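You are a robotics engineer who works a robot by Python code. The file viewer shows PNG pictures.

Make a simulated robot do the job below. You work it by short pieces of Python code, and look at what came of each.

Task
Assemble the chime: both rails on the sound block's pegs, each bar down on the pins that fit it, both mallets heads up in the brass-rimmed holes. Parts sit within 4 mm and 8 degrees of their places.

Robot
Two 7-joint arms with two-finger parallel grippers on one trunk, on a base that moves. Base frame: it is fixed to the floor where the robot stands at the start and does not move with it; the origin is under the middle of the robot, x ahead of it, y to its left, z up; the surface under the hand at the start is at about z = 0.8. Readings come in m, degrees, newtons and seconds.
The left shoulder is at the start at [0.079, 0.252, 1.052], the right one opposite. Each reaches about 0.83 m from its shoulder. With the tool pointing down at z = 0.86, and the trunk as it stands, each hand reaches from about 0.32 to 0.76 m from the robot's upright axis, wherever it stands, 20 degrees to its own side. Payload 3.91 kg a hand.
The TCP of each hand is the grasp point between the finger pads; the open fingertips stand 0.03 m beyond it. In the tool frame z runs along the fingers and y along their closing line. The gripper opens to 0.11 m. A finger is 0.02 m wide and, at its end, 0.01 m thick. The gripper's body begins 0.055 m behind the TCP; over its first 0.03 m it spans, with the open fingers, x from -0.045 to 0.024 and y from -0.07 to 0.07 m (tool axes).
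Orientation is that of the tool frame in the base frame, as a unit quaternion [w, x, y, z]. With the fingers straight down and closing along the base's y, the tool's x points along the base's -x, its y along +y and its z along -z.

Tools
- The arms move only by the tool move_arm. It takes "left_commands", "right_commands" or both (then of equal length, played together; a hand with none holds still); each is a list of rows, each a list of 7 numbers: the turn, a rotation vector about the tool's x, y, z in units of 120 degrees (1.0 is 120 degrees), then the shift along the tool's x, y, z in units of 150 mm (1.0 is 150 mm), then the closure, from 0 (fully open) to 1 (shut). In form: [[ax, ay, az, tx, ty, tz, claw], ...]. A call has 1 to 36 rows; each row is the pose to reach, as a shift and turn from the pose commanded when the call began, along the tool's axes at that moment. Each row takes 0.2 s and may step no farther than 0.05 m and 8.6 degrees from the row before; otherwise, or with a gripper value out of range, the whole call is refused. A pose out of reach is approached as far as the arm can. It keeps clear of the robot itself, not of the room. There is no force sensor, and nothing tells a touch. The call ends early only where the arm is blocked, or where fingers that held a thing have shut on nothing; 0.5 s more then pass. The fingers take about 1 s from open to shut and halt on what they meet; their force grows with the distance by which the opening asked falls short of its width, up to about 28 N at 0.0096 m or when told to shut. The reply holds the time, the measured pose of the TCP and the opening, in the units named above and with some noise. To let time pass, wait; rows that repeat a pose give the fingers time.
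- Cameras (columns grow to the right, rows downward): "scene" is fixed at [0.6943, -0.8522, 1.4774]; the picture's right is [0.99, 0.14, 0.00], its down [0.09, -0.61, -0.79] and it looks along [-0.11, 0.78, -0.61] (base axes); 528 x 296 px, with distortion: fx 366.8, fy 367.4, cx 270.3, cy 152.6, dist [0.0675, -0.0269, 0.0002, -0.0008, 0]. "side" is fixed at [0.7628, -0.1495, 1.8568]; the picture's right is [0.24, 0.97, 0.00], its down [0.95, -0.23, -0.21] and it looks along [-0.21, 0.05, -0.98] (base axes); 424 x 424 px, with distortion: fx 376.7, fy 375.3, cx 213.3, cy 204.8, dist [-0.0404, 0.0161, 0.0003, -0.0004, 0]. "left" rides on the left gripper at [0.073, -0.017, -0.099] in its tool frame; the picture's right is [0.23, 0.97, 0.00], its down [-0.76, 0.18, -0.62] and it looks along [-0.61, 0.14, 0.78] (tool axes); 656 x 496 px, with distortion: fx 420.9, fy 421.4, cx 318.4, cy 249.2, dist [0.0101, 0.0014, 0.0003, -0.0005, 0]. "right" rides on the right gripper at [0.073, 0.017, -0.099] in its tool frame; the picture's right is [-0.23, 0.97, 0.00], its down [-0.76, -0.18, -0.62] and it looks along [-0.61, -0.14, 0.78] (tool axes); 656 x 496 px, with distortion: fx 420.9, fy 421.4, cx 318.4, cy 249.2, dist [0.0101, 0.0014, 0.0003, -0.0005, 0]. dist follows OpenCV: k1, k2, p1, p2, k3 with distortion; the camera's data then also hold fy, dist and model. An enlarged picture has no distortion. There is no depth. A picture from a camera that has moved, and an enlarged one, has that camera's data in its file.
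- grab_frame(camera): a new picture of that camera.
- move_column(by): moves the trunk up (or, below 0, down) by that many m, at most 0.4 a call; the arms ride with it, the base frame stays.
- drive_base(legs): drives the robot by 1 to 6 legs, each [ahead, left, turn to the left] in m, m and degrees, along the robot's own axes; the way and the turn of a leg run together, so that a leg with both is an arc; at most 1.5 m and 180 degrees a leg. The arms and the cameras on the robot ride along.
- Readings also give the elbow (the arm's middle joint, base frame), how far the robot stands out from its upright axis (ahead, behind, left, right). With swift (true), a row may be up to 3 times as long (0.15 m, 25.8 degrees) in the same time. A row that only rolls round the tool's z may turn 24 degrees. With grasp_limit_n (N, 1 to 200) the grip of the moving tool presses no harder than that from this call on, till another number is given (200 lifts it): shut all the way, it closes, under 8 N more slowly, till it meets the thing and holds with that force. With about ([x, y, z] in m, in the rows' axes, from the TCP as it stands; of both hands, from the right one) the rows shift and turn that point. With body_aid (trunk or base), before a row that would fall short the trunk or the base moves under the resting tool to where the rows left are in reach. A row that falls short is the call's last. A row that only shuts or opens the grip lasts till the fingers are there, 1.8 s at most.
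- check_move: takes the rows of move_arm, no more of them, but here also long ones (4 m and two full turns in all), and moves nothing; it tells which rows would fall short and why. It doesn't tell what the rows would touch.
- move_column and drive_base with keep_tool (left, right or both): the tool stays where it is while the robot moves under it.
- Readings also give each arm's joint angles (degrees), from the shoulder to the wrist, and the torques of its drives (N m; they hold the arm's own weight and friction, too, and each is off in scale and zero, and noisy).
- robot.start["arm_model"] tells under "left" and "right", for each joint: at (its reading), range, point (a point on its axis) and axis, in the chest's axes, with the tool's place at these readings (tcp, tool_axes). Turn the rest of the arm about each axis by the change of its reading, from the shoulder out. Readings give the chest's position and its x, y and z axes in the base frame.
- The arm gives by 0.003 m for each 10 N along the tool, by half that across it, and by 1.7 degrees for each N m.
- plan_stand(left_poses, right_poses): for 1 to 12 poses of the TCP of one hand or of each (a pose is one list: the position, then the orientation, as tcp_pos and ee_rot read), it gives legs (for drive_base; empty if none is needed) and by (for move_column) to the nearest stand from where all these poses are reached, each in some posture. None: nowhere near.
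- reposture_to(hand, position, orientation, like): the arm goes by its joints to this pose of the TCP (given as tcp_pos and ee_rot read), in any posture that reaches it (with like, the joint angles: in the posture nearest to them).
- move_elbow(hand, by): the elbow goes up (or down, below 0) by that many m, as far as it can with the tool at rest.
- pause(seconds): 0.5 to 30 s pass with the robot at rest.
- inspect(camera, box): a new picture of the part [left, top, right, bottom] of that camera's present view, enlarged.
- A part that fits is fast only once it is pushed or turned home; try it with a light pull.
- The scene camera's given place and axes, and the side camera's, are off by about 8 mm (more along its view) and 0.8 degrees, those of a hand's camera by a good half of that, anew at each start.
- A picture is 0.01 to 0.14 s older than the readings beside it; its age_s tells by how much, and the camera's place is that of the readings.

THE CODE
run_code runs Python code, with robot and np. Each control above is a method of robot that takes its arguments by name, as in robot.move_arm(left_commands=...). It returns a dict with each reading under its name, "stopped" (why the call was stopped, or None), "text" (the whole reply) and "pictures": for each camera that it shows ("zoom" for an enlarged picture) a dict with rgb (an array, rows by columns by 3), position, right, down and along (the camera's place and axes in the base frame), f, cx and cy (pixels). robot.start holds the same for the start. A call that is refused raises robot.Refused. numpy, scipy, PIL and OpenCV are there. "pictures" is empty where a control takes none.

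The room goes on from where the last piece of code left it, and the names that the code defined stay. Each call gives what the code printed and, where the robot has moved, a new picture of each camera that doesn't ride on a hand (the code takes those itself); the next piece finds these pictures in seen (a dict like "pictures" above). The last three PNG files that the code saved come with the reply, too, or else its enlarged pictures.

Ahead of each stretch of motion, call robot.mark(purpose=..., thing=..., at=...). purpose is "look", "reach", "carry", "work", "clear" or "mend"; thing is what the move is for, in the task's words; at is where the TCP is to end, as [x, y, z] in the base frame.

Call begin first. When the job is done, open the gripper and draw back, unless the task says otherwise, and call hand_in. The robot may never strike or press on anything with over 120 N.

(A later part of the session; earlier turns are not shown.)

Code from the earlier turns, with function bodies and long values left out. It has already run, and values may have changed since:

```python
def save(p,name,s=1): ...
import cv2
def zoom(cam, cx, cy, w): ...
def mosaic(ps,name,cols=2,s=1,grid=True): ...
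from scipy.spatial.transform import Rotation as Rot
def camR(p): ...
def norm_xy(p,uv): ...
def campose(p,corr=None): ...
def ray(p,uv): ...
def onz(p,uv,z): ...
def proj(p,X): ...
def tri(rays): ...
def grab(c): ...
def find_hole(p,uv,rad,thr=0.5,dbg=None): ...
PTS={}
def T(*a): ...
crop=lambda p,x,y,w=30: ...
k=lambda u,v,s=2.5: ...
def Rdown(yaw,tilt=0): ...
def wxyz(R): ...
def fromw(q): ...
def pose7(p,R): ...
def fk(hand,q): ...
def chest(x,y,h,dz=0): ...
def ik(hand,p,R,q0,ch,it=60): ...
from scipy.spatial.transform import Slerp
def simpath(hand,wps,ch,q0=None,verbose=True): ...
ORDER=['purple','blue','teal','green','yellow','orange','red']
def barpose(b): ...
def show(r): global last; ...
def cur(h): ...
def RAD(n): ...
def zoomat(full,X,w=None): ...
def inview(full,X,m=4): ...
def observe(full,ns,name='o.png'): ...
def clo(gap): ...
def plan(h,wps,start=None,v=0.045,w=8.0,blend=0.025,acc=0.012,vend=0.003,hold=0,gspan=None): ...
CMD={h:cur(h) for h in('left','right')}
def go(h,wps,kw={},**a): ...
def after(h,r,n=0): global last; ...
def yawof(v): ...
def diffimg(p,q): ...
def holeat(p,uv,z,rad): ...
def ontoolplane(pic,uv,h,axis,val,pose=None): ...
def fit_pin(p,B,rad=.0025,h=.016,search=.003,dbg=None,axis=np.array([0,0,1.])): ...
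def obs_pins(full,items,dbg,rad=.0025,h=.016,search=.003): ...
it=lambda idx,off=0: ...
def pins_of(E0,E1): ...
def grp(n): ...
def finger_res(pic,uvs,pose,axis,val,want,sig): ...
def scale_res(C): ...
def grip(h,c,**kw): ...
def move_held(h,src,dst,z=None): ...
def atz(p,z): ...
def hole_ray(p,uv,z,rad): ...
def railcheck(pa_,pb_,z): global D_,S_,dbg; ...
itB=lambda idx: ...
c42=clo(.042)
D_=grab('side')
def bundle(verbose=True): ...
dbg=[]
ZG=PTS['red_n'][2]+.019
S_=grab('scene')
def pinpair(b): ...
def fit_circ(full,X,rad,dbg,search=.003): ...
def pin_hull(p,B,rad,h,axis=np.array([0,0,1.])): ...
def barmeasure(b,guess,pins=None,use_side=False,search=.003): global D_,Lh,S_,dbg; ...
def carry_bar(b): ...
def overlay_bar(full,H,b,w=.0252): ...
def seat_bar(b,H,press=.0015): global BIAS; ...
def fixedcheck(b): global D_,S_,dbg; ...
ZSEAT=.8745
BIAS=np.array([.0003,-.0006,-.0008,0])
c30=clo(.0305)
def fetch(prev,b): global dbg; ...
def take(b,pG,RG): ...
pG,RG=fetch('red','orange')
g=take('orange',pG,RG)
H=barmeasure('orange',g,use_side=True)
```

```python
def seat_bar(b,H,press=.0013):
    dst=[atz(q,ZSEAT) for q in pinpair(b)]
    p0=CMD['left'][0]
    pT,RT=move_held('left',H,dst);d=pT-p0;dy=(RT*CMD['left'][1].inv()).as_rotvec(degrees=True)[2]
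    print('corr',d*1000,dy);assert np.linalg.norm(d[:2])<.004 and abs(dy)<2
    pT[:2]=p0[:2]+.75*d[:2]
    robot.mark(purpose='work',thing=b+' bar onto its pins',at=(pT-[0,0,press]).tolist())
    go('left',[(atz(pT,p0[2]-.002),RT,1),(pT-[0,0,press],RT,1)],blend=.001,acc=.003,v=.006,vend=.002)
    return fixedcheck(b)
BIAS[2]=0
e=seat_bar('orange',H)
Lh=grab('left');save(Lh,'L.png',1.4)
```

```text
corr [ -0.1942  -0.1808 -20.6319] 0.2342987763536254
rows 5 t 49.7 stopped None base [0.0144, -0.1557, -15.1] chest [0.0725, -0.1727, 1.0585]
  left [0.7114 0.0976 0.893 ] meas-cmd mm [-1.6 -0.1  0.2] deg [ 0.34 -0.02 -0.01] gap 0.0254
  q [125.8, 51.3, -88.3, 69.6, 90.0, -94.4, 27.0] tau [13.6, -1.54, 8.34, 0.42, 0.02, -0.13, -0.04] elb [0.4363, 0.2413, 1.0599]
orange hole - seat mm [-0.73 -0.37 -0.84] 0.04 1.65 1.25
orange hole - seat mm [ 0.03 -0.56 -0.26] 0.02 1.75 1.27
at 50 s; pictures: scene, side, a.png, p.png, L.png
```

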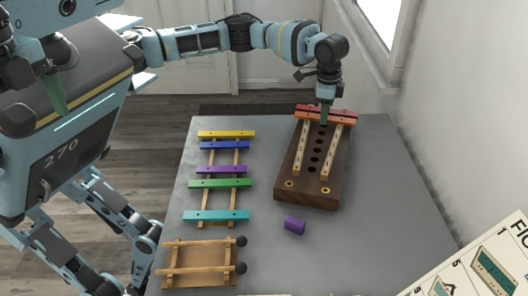

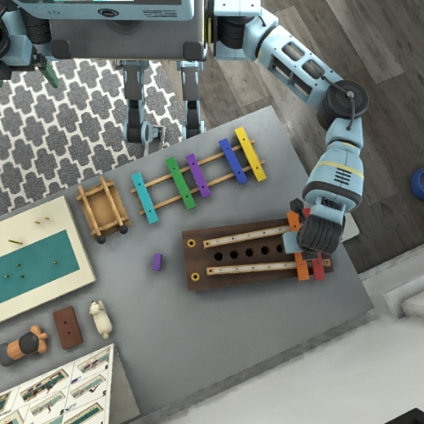

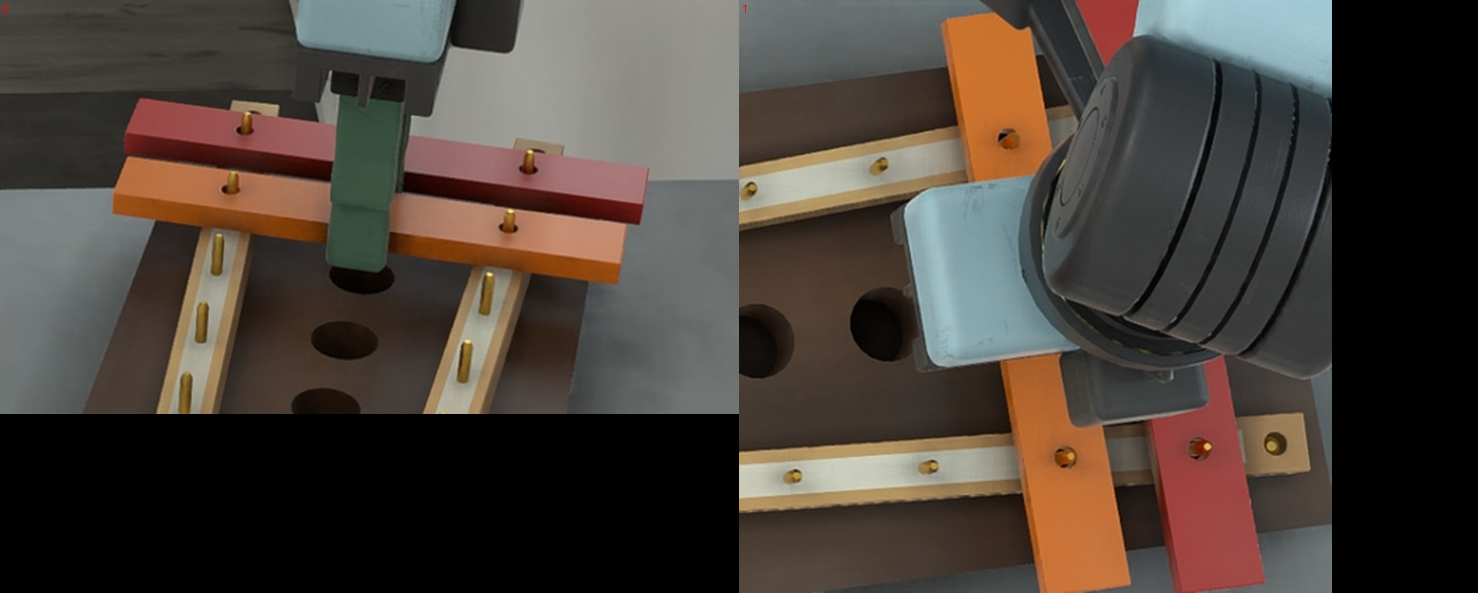

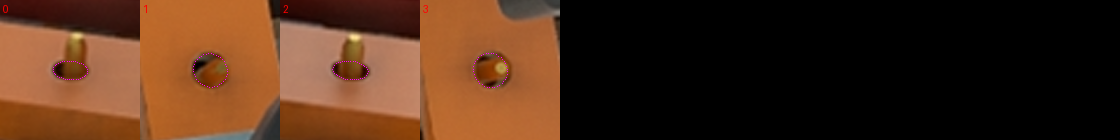

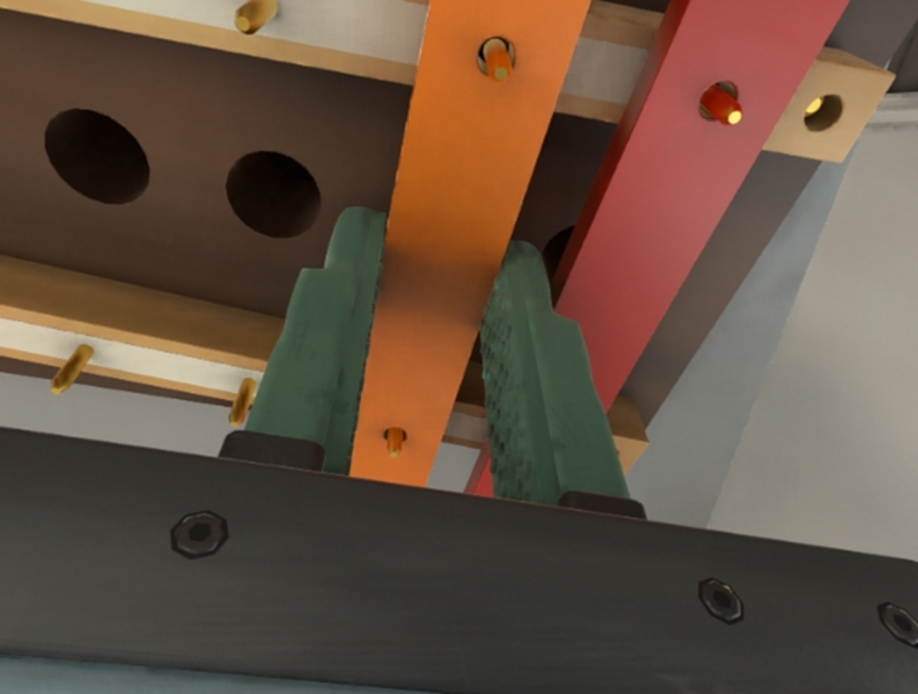

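```python
c30=clo(.0295)
c,y=barpose('yellow');p0,R0=CMD['left']
t=robot.check_move(left_commands=plan('left',[(p0+[0,0,.04],R0,c30),(atz(c,.92),Rdown(y),c42),(atz(c,ZG),Rdown(y),c42)],start=CMD['left']))['text'];print(t)
if 'every row' in t:
    pG,RG=fetch('orange','yellow');g=take('yellow',pG,RG)
    H=barmeasure('yellow',g,use_side=True)
```

```text
every row is in reach
rows 1 t 50.2 stopped None base [0.0144, -0.1557, -15.1] chest [0.0725, -0.1728, 1.0585]
  left [0.7113 0.0969 0.8918] meas-cmd mm [-1.7 -0.8 -1. ] deg [ 0.34 -0.02 -0.01] gap 0.0293
  q [125.7, 51.3, -88.3, 69.6, 90.0, -94.3, 27.0] tau [13.68, -0.33, 8.15, 0.69, -0.04, 0.06, 0.02] elb [0.4363, 0.2413, 1.0599]
rows 13 t 53.2 stopped None base [0.0144, -0.1557, -15.1] chest [0.0718, -0.1717, 1.0633]
  left [0.4178 0.0518 0.8647] meas-cmd mm [-2.  -0.2 -0.1] deg [-0.13  0.22  0.01] gap 0.0424
  q [120.4, 77.7, -87.0, 142.0, 90.4, -90.8, 88.1] tau [6.42, 1.07, 7.09, 0.71, 0.02, 0.07, -0.04] elb [0.3315, 0.3486, 1.0495]
scene yellow_n [-0.18  0.13] 2.61
scene yellow_f [ 0.1  -0.02] 2.29
left yellow_n [-0.16 -0.44] 0.7
left yellow_f [-0.53 -0.49] 0.95
rows 4 t 54.3 stopped None base [0.0144, -0.1557, -15.1] chest [0.0716, -0.1715, 1.0615]
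  left [0.4185 0.0518 0.8368] meas-cmd mm [-1.3 -0.2 -0. ] deg [-0.13  0.22  0.01] gap 0.0424
  q [120.5, 77.6, -93.2, 141.8, 85.5, -87.0, 88.2] tau [6.37, 0.08, 7.09, 0.85, -0.04, 0.12, 0.01] elb [0.3343, 0.3497, 1.0456]
rows 1 t 55.1 stopped None base [0.0144, -0.1557, -15.1] chest [0.0716, -0.1716, 1.0615]
  left [0.4185 0.0517 0.837 ] meas-cmd mm [-1.3 -0.3  0.2] deg [-0.13  0.22  0.01] gap 0.0251
  q [120.5, 77.6, -93.2, 141.8, 85.5, -87.0, 88.2] tau [6.44, 0.04, 6.94, 0.93, 0.09, 0.0, -0.03] elb [0.3347, 0.3492, 1.0443]
rows 13 t 58.2 stopped None base [0.0144, -0.1557, -15.1] chest [0.0716, -0.1715, 1.0615]
  left [0.7074 0.0558 0.9149] meas-cmd mm [-1.  -0.3 -0.6] deg [-0.01 -0.11  0.18] gap 0.0251
  q [126.8, 47.6, -86.7, 70.6, 90.3, -96.6, 31.7] tau [15.0, -0.59, 8.68, 0.56, -0.02, -0.05, -0.05] elb [0.45, 0.2205, 1.0688]
0 scene hole 0 [ 0.84 -1.04] score 2.28
1 scene hole 1 [1.34 0.19] score 2.42
2 left hole 0 [ 0.88 -0.92] score 0.50
3 left hole 1 [ 2.57 -0.89] score 0.90
4 side hole 0 [ 0.57 -0.65] score 1.64
5 side hole 1 [ 1.4  -0.46] score 1.57
6 left pinF3 off [ 0.76 -1.05] score 0.68
7 left pinF2 off [ 0.59 -1.36] score 0.75
res [1.5 0.8 0.6 1.  0.7 1.3 0.6 0.6] cam [ 0.2 -0.6  0.7]
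holes - pins mm [ 0.64 -0.56 21.73] [ 1.4  -0.35 22.24]
at 58 s; pictures: scene, side, h.png, p.png, a.png
```

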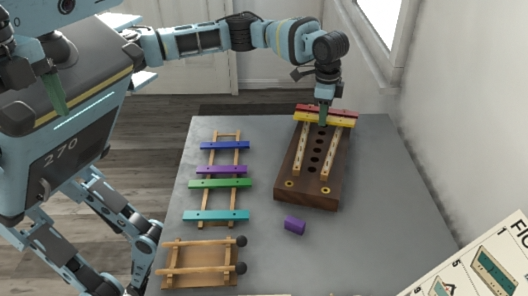

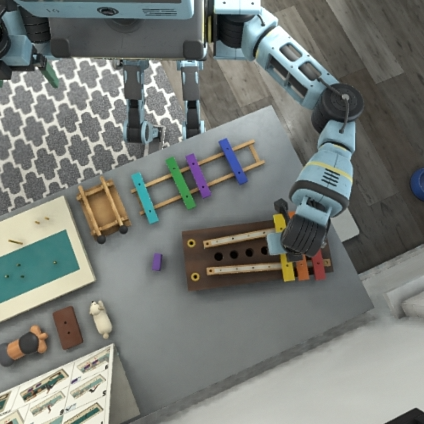

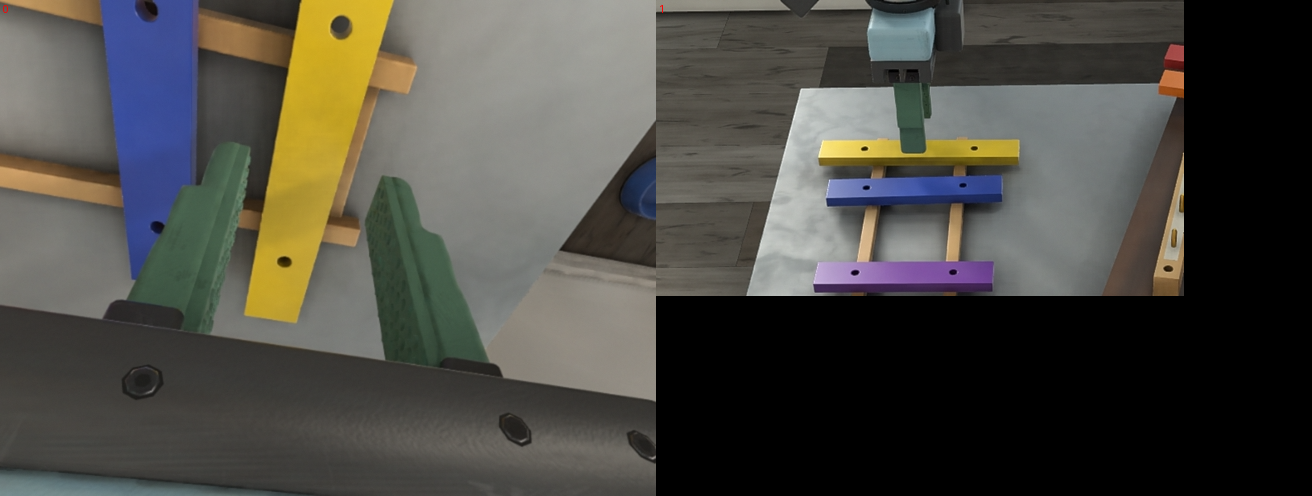

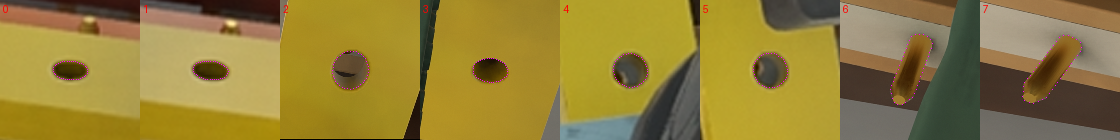

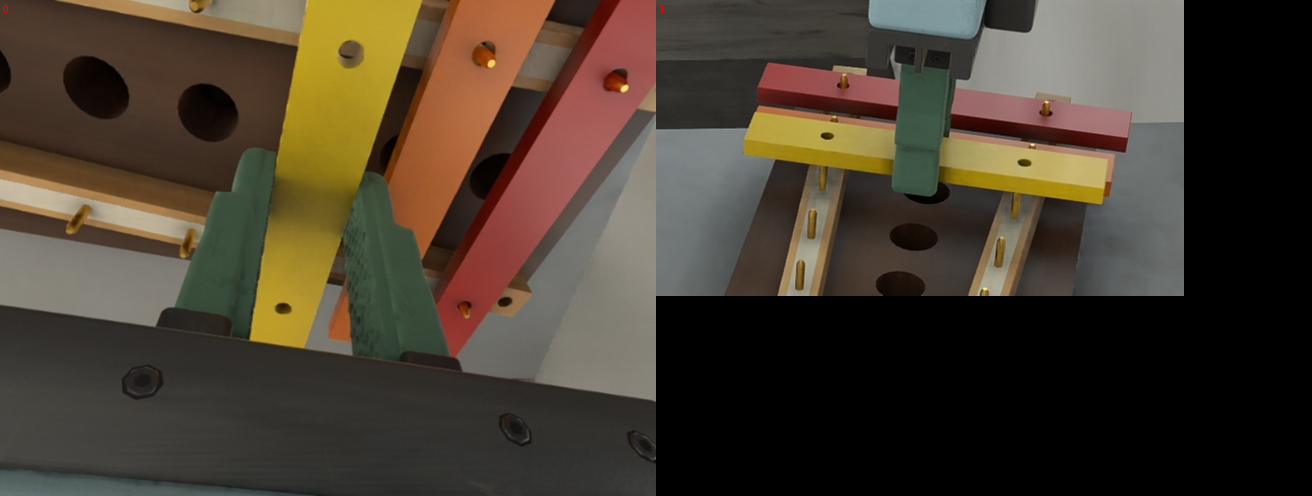

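```python
def seated(e): return np.abs(e[:,:2]).max()<.002 and np.abs(e[:,2]).max()<.0015
e=seat_bar('yellow',H)
if seated(e):
    BIAS=np.array([0,-.0004,0,0])
    pG,RG=fetch('yellow','green');g=take('green',pG,RG)
    H=barmeasure('green',g,use_side=True)
```

```text
corr [ -1.0207   0.4566 -21.986 ] -0.18311018985588196
rows 5 t 59.5 stopped None base [0.0144, -0.1557, -15.1] chest [0.0715, -0.1715, 1.0615]
  left [0.7063 0.056  0.8932] meas-cmd mm [-1.4 -0.4  1. ] deg [0.   0.   0.36] gap 0.0251
  q [124.4, 48.1, -86.7, 71.6, 89.5, -94.5, 32.1] tau [13.82, -1.54, 8.0, 0.6, 0.11, -0.01, -0.06] elb [0.4472, 0.2242, 1.061]
yellow hole - seat mm [-0.6   0.28 -0.87] 0.04 1.66 1.32
yellow hole - seat mm [ 0.14  0.47 -0.82] 0.01 1.77 1.35
rows 1 t 60.3 stopped None base [0.0144, -0.1557, -15.1] chest [0.0715, -0.1715, 1.0615]
  left [0.7062 0.056  0.8913] meas-cmd mm [-1.5 -0.4 -0.9] deg [ 0.01  0.11 -0.1 ] gap 0.0296
  q [124.2, 48.1, -86.7, 71.6, 89.5, -94.4, 31.6] tau [14.46, 0.25, 8.23, 0.72, -0.02, 0.08, 0.0] elb [0.4463, 0.2239, 1.0599]
rows 14 t 63.6 stopped None base [0.0144, -0.1557, -15.1] chest [0.0714, -0.1727, 1.0621]
  left [ 0.4555 -0.1652  0.8641] meas-cmd mm [-2.2 -0.5 -0.7] deg [ 0.32  0.26 -0.28] gap 0.0415
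  q [123.1, 33.1, -90.0, 117.7, 90.6, -90.3, 110.2] tau [12.26, 0.39, 8.7, 0.58, -0.06, 0.17, -0.03] elb [0.4798, 0.1414, 1.053]
scene green_n [0.03 0.06] 2.71
scene green_f [ 0.08 -0.  ] 2.26
left green_n [-0.31 -0.98] 0.45
left green_f [-0.84 -1.11] 0.87
rows 4 t 64.9 stopped None base [0.0144, -0.1557, -15.1] chest [0.0714, -0.1727, 1.0621]
  left [ 0.4553 -0.1651  0.8368] meas-cmd mm [-2.4 -0.4 -0. ] deg [ 0.32  0.26 -0.28] gap 0.0415
  q [121.0, 33.0, -92.7, 117.5, 87.3, -87.6, 110.1] tau [11.86, -0.14, 8.5, 0.61, -0.09, 0.14, -0.03] elb [0.4769, 0.1445, 1.0399]
rows 1 t 65.4 stopped None base [0.0144, -0.1557, -15.1] chest [0.0714, -0.1727, 1.0621]
  left [ 0.4554 -0.1652  0.8367] meas-cmd mm [-2.3 -0.5 -0.1] deg [0.21 0.25 0.3 ] gap 0.0252
  q [121.0, 33.1, -92.7, 117.5, 87.2, -87.7, 110.6] tau [12.17, 0.52, 8.55, 0.78, 0.06, 0.1, -0.04] elb [0.4769, 0.1445, 1.0399]
rows 13 t 68.5 stopped None base [0.0144, -0.1557, -15.1] chest [0.0713, -0.1723, 1.0621]
  left [0.7027 0.0151 0.9147] meas-cmd mm [-0.7  0.6 -0.8] deg [0.12 0.11 0.22] gap 0.0252
  q [127.4, 43.7, -87.8, 71.7, 91.3, -96.1, 36.6] tau [14.7, -0.45, 8.52, 0.66, -0.11, 0.17, 0.07] elb [0.4566, 0.2008, 1.0705]
0 scene hole 0 [-0.11 -0.61] score 2.17
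1 scene hole 1 [ 0.54 -0.01] score 2.28
2 left hole 0 [-0.33 -0.81] score 0.48
3 left hole 1 [ 0.79 -0.91] score 0.82
4 side hole 0 [-0.47 -0.19] score 0.76
5 side hole 1 [ 0.6  -0.18] score 0.97
6 left pinN2 off [ 0.11 -0.89] score 0.86
7 left pinF2 off [ 0.27 -1.07] score 0.68
8 left pinF1 off [ 0.17 -1.07] score 0.77
res [1.2 0.3 0.5 0.4 1.7 0.9 0.6 0.9 0.3] cam [ 0.6 -0.1  0.3]
holes - pins mm [-0.28 -0.1  21.67] [ 0.52 -0.11 22.02]
at 68 s; pictures: scene, side, h.png, p.png, a.png
```

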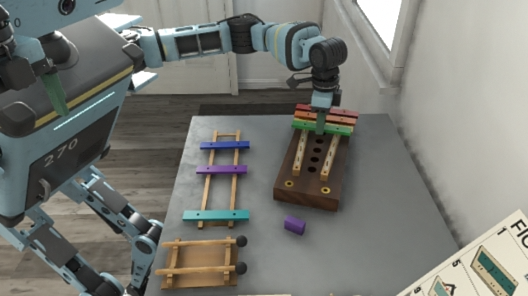

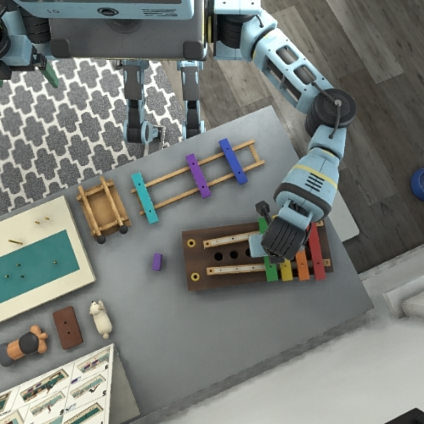

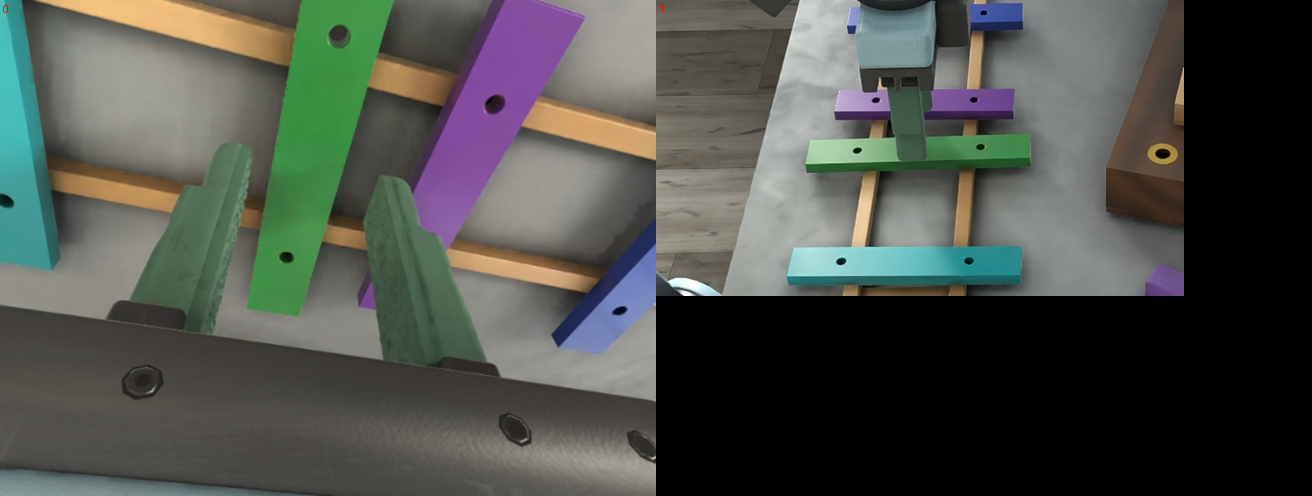

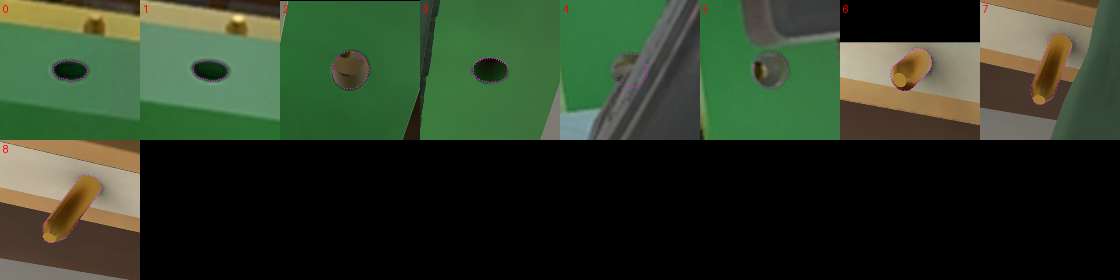

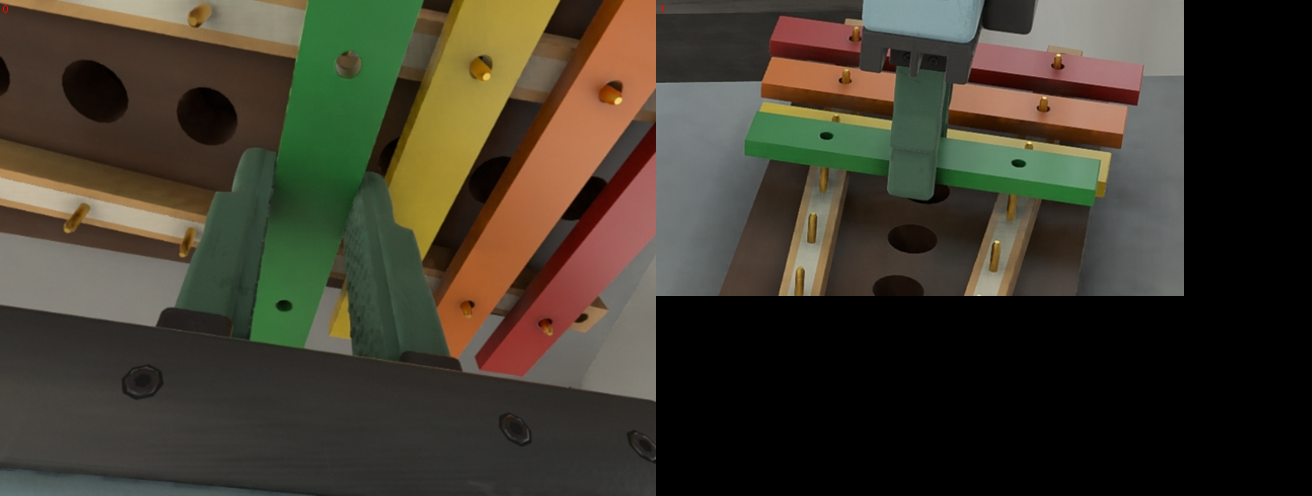

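```python
ZSEAT=.874
def fixedcheck(b):
    global S_,D_,dbg
    S_=grab('scene');Lh=grab('left');dbg=[];out=[]
    for q in pinpair(b):
        X=atz(q,ZSEAT);o1=fit_circ(S_,X,.00315,dbg);d=o1['B']-X
        print(b,'hole - seat mm',(d*1000).round(2),round(o1['s'],2));out.append(d if o1['s']>1.2 else np.ones(3))
    c=atz(np.mean(pinpair(b),0),ZSEAT)
    mosaic([Lh,zoomat(S_,c)],'s.png')
    return np.array(out)
e=seat_bar('green',H,press=.001)
```

```text
corr [ -0.1166   0.1018 -22.3429] -0.052747161852779
rows 5 t 69.8 stopped None base [0.0144, -0.1557, -15.1] chest [0.0713, -0.1723, 1.0621]
  left [0.7024 0.0149 0.8934] meas-cmd mm [-1.   0.3  1.2] deg [0.12 0.11 0.27] gap 0.0252
  q [125.1, 44.0, -87.8, 72.1, 90.3, -94.0, 36.8] tau [14.69, -1.26, 8.28, 0.61, 0.05, -0.02, -0.07] elb [0.4602, 0.2048, 1.0602]
green hole - seat mm [0.16 1.24 0.  ] 1.45
green hole - seat mm [1.01 1.91 0.  ] 1.66
at 70 s; pictures: scene, side, s.png
```

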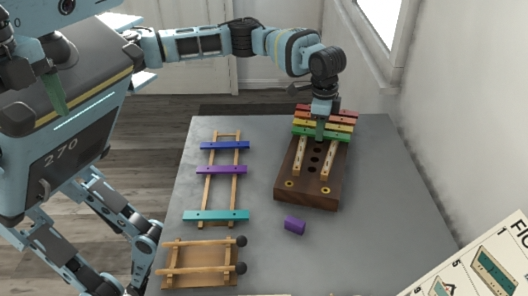

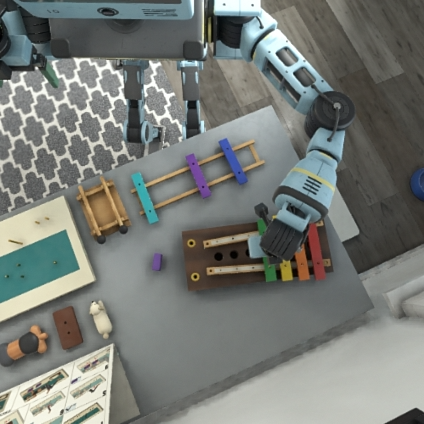

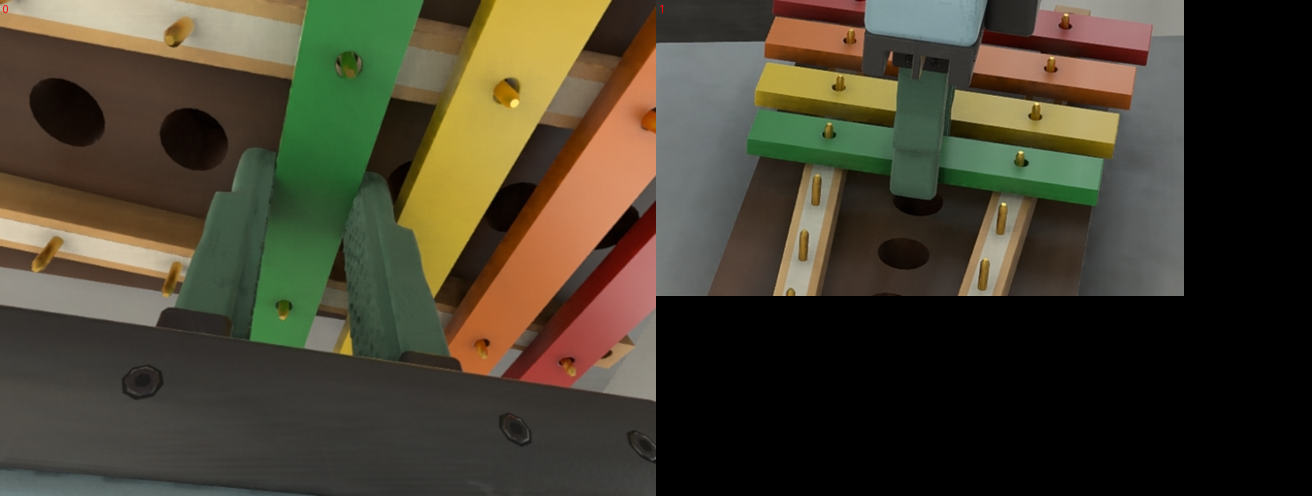

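```python
BIAS=np.array([0,-.0004,.0005,0])
c,y=barpose('teal');p0,R0=CMD['left']
t=robot.check_move(left_commands=plan('left',[(p0+[0,0,.04],R0,c30),(atz(c,.92),Rdown(y),c42),(atz(c,ZG),Rdown(y),c42)],start=CMD['left']))['text'];print(t)
if 'every row' in t:
    pG,RG=fetch('green','teal');g=take('teal',pG,RG)
    H=barmeasure('teal',g,use_side=True)
```

```text
every row is in reach
rows 1 t 70.3 stopped None base [0.0144, -0.1557, -15.1] chest [0.0712, -0.1723, 1.0621]
  left [0.7024 0.0148 0.8933] meas-cmd mm [-1.   0.2  1.1] deg [0.12 0.11 0.27] gap 0.0291
  q [125.1, 44.0, -87.9, 72.1, 90.3, -94.0, 36.7] tau [14.67, 0.13, 8.3, 0.75, -0.07, 0.08, -0.01] elb [0.4602, 0.2048, 1.0602]
rows 15 t 73.8 stopped None base [0.0144, -0.1557, -15.1] chest [0.0716, -0.1723, 1.0606]
  left [ 0.4755 -0.2728  0.8647] meas-cmd mm [-1.1  0.2 -0.1] deg [0.33 0.14 0.24] gap 0.0422
  q [124.1, 14.5, -90.9, 96.9, 91.2, -89.6, 106.4] tau [13.31, 0.44, 8.83, 0.6, -0.09, 0.2, 0.01] elb [0.4872, 0.0345, 1.0571]
scene teal_n [-0.    0.11] 2.47
scene teal_f [0.1  0.06] 2.15
left teal_n [ 0.43 -0.19] 0.61
left teal_f [ 0.27 -0.24] 0.94
rows 4 t 74.9 stopped None base [0.0144, -0.1557, -15.1] chest [0.0717, -0.1722, 1.0606]
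  left [ 0.476  -0.2728  0.8365] meas-cmd mm [-0.6  0.2 -0.3] deg [0.33 0.14 0.24] gap 0.0422
  q [121.4, 14.5, -92.4, 96.7, 88.3, -87.7, 106.3] tau [13.68, -0.56, 9.16, 0.55, -0.06, 0.14, 0.03] elb [0.4842, 0.0337, 1.0391]
rows 1 t 75.7 stopped None base [0.0144, -0.1557, -15.1] chest [0.0717, -0.1722, 1.0606]
  left [ 0.476  -0.2728  0.8367] meas-cmd mm [-0.6  0.2 -0.1] deg [0.33 0.14 0.24] gap 0.0253
  q [121.4, 14.5, -92.4, 96.7, 88.3, -87.7, 106.3] tau [13.65, -0.81, 9.19, 0.57, -0.03, 0.05, -0.02] elb [0.4842, 0.0337, 1.0391]
rows 14 t 78.8 stopped None base [0.0144, -0.1557, -15.1] chest [0.0717, -0.1721, 1.0606]
  left [ 0.6978 -0.027   0.9142] meas-cmd mm [-1.   0.1 -1.3] deg [0.   0.   0.19] gap 0.0253
  q [127.5, 39.2, -88.2, 71.2, 92.0, -95.6, 40.6] tau [15.63, -0.3, 8.36, 0.74, -0.09, 0.15, 0.04] elb [0.4669, 0.1757, 1.0749]
0 scene hole 0 [-1.07  0.99] score 2.17
1 scene hole 1 [-0.24  0.64] score 2.16
2 left hole 0 [-1.99  0.17] score 0.56
3 left hole 1 [-1.73  0.1 ] score 0.84
4 side hole 0 [-4.68 -1.92] score 0.44
5 side hole 1 [0.22 0.11] score 1.08
6 left pinN1 off [-0.89  0.09] score 0.81
7 left pinF1 off [-1.43  0.3 ] score 0.69
8 left pinF0 off [-1.33  0.46] score 0.76
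res [ 0.4  0.3  0.7  0.5 25.6  4.5  0.6  0.5  0.1] cam [-0.1  1.1 -0.2]
holes - pins mm [-0.99  0.22 22.5 ] [-0.31  0.15 22.31]
at 79 s; pictures: scene, side, h.png, p.png, a.png
```

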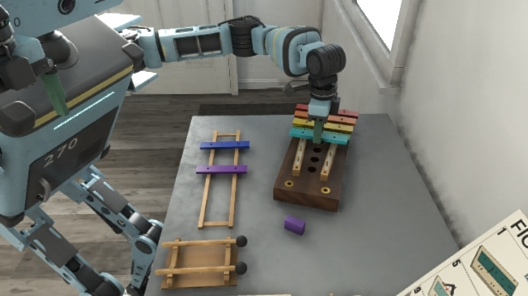

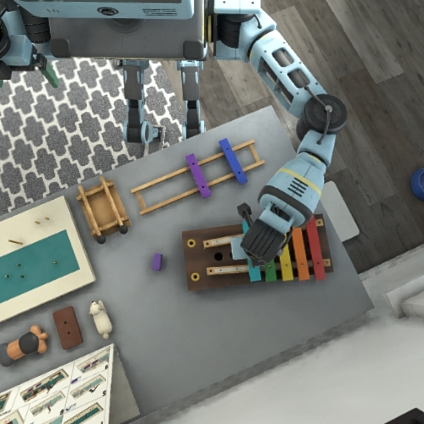

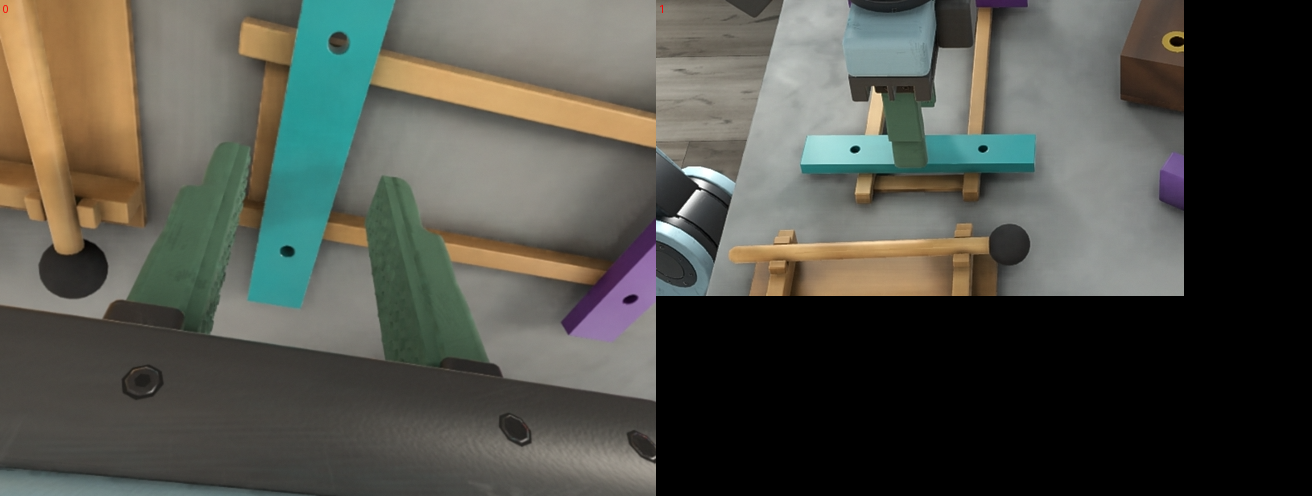

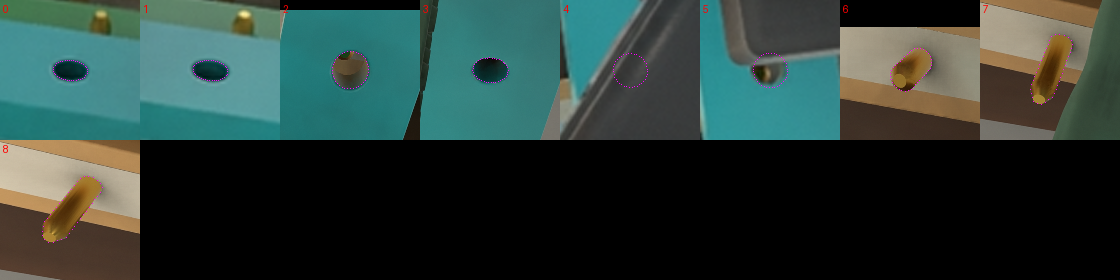

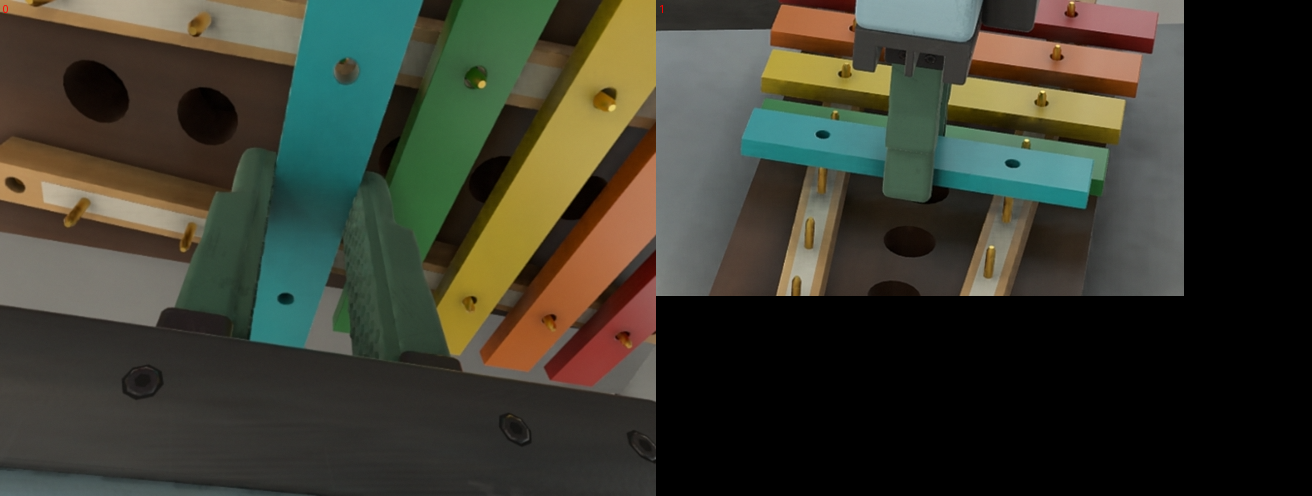

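```python
e=seat_bar('teal',H,press=.0016)
if np.abs(e).max()<.0025:
    pG,RG=fetch('teal','blue');g=take('blue',pG,RG)
    H=barmeasure('blue',g,pins=['pinN0','pinF0','EF0','EN0'])
```

```text
corr [  0.6474  -0.1848 -22.4056] -0.0034550108406392254
rows 6 t 80.2 stopped None base [0.0144, -0.1557, -15.1] chest [0.0715, -0.1722, 1.0606]
  left [ 0.6971 -0.0286  0.8917] meas-cmd mm [-2.2 -1.3  0.2] deg [0.   0.   0.19] gap 0.0253
  q [125.2, 39.3, -88.4, 71.4, 90.8, -93.6, 40.6] tau [13.77, -0.95, 7.74, 0.57, 0.06, -0.06, -0.03] elb [0.4677, 0.1767, 1.0618]
teal hole - seat mm [0.21 0.02 0.  ] 1.49
teal hole - seat mm [ 0.84 -0.31  0.  ] 1.54
rows 1 t 80.8 stopped None base [0.0145, -0.1557, -15.1] chest [0.0717, -0.1722, 1.0606]
  left [ 0.6986 -0.0277  0.8912] meas-cmd mm [-0.7 -0.4 -0.3] deg [ 0.11 -0.01  0.19] gap 0.0293
  q [125.0, 39.3, -88.4, 71.5, 90.6, -93.4, 40.6] tau [14.95, 0.13, 8.62, 0.79, 0.04, 0.14, -0.02] elb [0.4689, 0.1788, 1.0624]
rows 13 t 83.8 stopped None base [0.0144, -0.1557, -15.1] chest [0.0712, -0.172, 1.0673]
  left [ 0.4291 -0.0024  0.8635] meas-cmd mm [-0.2 -0.2 -1.3] deg [ 0.12 -0.1  -0.06] gap 0.0414
  q [121.3, 65.2, -88.9, 138.4, 89.4, -90.5, 99.1] tau [8.06, 0.76, 7.35, 0.8, -0.01, 0.14, -0.02] elb [0.3885, 0.3029, 1.0535]
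scene blue_n [-0.16  0.19] 2.49
scene blue_f [0.01 0.02] 2.08
left blue_n [-0.92 -0.78] 0.6
left blue_f [-1.59 -1.04] 0.86
rows 4 t 85.1 stopped None base [0.0144, -0.1557, -15.1] chest [0.0712, -0.1719, 1.0673]
  left [ 0.4286 -0.0019  0.8358] meas-cmd mm [-0.7  0.3 -1. ] deg [ 0.12 -0.1  -0.06] gap 0.0414
  q [117.5, 65.1, -90.9, 138.1, 84.3, -88.0, 99.0] tau [8.4, 1.53, 7.62, 1.18, 0.11, 0.01, 0.0] elb [0.3878, 0.3024, 1.0434]
rows 1 t 85.6 stopped None base [0.0144, -0.1557, -15.1] chest [0.0712, -0.1719, 1.0673]
  left [ 0.4285 -0.0019  0.8359] meas-cmd mm [-0.8  0.3 -0.9] deg [ 0.01 -0.11 -0.06] gap 0.0254
  q [117.5, 65.1, -90.8, 138.1, 84.3, -88.0, 99.0] tau [8.3, 1.54, 7.23, 1.04, 0.02, 0.08, -0.02] elb [0.3878, 0.3024, 1.0434]
rows 13 t 88.5 stopped None base [0.0144, -0.1557, -15.1] chest [0.0714, -0.1719, 1.0676]
  left [ 0.6933 -0.0675  0.9156] meas-cmd mm [-0.8  1.4  0.1] deg [0.13 0.34 0.21] gap 0.0254
  q [125.3, 34.0, -85.9, 69.3, 90.2, -96.4, 43.8] tau [16.36, -0.11, 8.37, 1.08, -0.08, 0.16, 0.06] elb [0.4769, 0.1453, 1.07]
0 scene hole 0 [-0.4   1.32] score 1.99
1 scene hole 1 [0.2  0.49] score 2.18
2 left hole 0 [-1.46  0.59] score 0.57
3 left hole 1 [-1.75  0.88] score 0.82
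4 left pinN0 off [-0.7  -0.23] score 0.82
5 left pinF0 off [-1.16  0.06] score 0.66
6 EF0 [-1.19  0.11] score 0.72
res [0.4 0.5 1.1 0.  1.  0.5 0.5] cam [ 0.3  1.  -0.2]
holes - pins mm [-0.44  1.03 22.15] [ 0.17  1.11 21.56]
at 89 s; pictures: scene, side, h.png, p.png, a.png
```

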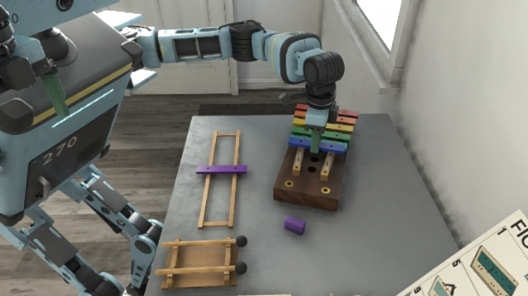

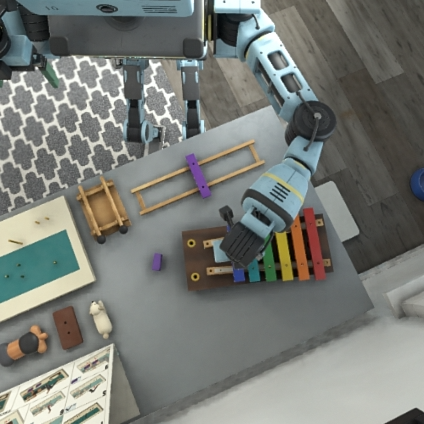

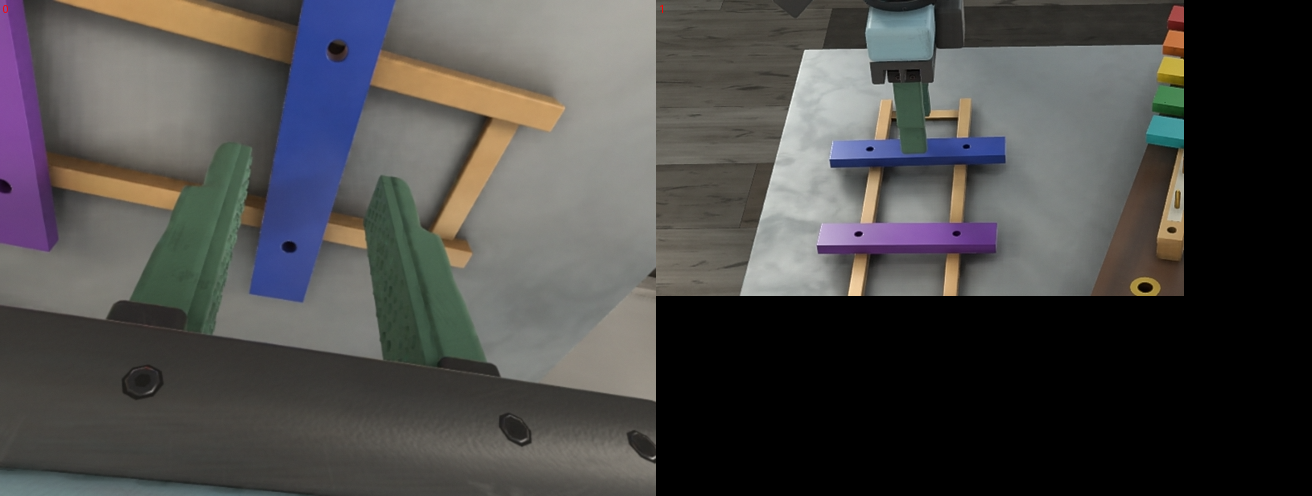

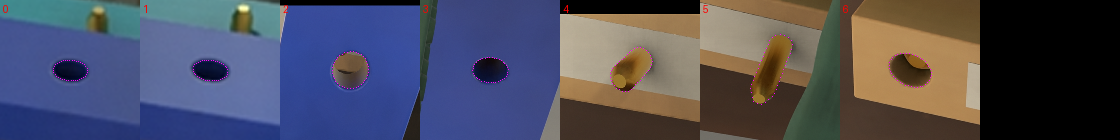

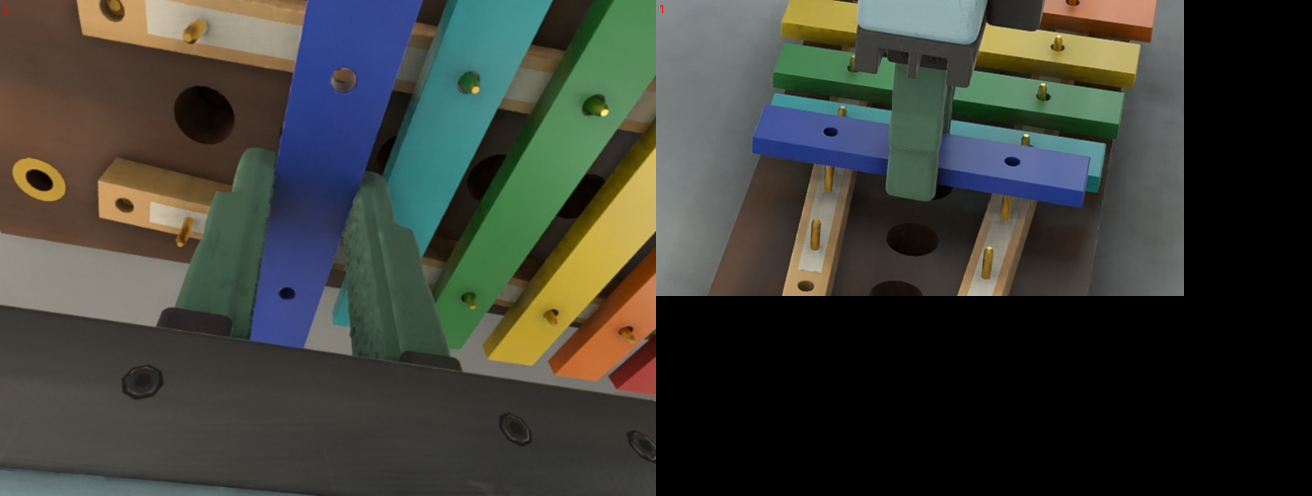

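```python
e=seat_bar('blue',H,press=.0014)
if np.abs(e).max()<.0025:
    pG,RG=fetch('blue','purple');g=take('purple',pG,RG)
    H=barmeasure('purple',g,pins=['ring1','ring2','EF0','EN0'])
```

```text
corr [  0.1321  -1.0689 -21.8538] -0.10618980544077801
rows 5 t 89.9 stopped None base [0.0144, -0.1557, -15.1] chest [0.071, -0.1719, 1.0677]
  left [ 0.6935 -0.0695  0.8932] meas-cmd mm [-0.7  0.2  1. ] deg [ 0.11 -0.01  0.2 ] gap 0.0254
  q [123.1, 34.1, -86.0, 69.8, 88.9, -94.3, 44.1] tau [14.65, 0.21, 8.0, 1.09, -0.09, 0.21, 0.03] elb [0.4767, 0.1481, 1.0597]
blue hole - seat mm [-0.25 -0.31  0.  ] 1.42
blue hole - seat mm [ 0.32 -0.78  0.  ] 1.57
rows 1 t 90.5 stopped None base [0.0144, -0.1557, -15.1] chest [0.0712, -0.1719, 1.0676]
  left [ 0.6943 -0.0697  0.8921] meas-cmd mm [ 0.1 -0.  -0.1] deg [ 0.11 -0.12  0.2 ] gap 0.0294
  q [123.0, 34.2, -86.1, 70.0, 88.8, -94.1, 44.2] tau [15.34, -0.93, 8.18, 0.53, 0.09, -0.09, -0.04] elb [0.4747, 0.1472, 1.0633]
rows 12 t 93.3 stopped None base [0.0144, -0.1557, -15.1] chest [0.0712, -0.1719, 1.0672]
  left [ 0.4469 -0.1101  0.8643] meas-cmd mm [-1.4  0.4 -0.5] deg [ 0.33  0.14 -0.08] gap 0.0425
  q [120.8, 43.0, -88.3, 125.8, 89.3, -91.4, 106.7] tau [11.02, 0.67, 8.34, 0.41, -0.02, 0.1, -0.07] elb [0.4606, 0.1988, 1.0487]
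scene purple_n [-0.21  0.19] 2.53
scene purple_f [-0.    0.03] 2.12
left purple_n [ 0.56 -0.45] 0.65
left purple_f [ 1.13 -0.42] 0.85
rows 4 t 94.4 stopped None base [0.0144, -0.1557, -15.1] chest [0.0713, -0.1719, 1.0671]
  left [ 0.4486 -0.1113  0.837 ] meas-cmd mm [ 0.3 -0.8  0.2] deg [ 0.45  0.15 -0.08] gap 0.0425
  q [118.8, 42.9, -91.4, 125.6, 85.6, -88.6, 106.6] tau [11.34, 0.63, 8.14, 0.78, -0.1, 0.13, -0.01] elb [0.4646, 0.1975, 1.0395]
rows 1 t 95.0 stopped None base [0.0144, -0.1557, -15.1] chest [0.0712, -0.1719, 1.0671]
  left [ 0.4486 -0.1113  0.8371] meas-cmd mm [ 0.3 -0.8  0.3] deg [ 0.33  0.14 -0.08] gap 0.0253
  q [118.8, 42.9, -91.4, 125.6, 85.6, -88.6, 106.6] tau [10.93, 0.57, 8.23, 1.16, 0.08, 0.09, -0.02] elb [0.4646, 0.1975, 1.0395]
rows 12 t 97.8 stopped None base [0.0144, -0.1557, -15.1] chest [0.0713, -0.172, 1.0677]
  left [ 0.6889 -0.1102  0.9142] meas-cmd mm [-0.5  0.4 -1.3] deg [0.13 0.34 0.  ] gap 0.0253
  q [125.7, 28.5, -86.7, 66.7, 90.7, -95.8, 46.4] tau [16.86, -0.33, 8.09, 0.91, -0.07, 0.15, 0.04] elb [0.4827, 0.1176, 1.0782]
0 scene hole 0 [-0.58  0.64] score 1.92
1 scene hole 1 [ 0.03 -0.01] score 2.06
2 left hole 0 [-0.71 -0.3 ] score 0.46
3 left hole 1 [-0.67 -0.41] score 0.79
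4 ring2 [-0.05 -0.75] score 0.99
5 EF0 [-2.28  2.12] score 0.07
6 EN0 [-0.1  -0.99] score 0.58
res [ 0.6  0.5  0.1  0.1  0.5 24.3  0.7] cam [ 0.8  0.3 -0.1]
holes - pins mm [-0.52  0.63 22.01] [-0.01  0.38 21.71]
at 98 s; pictures: scene, side, h.png, p.png, a.png
```

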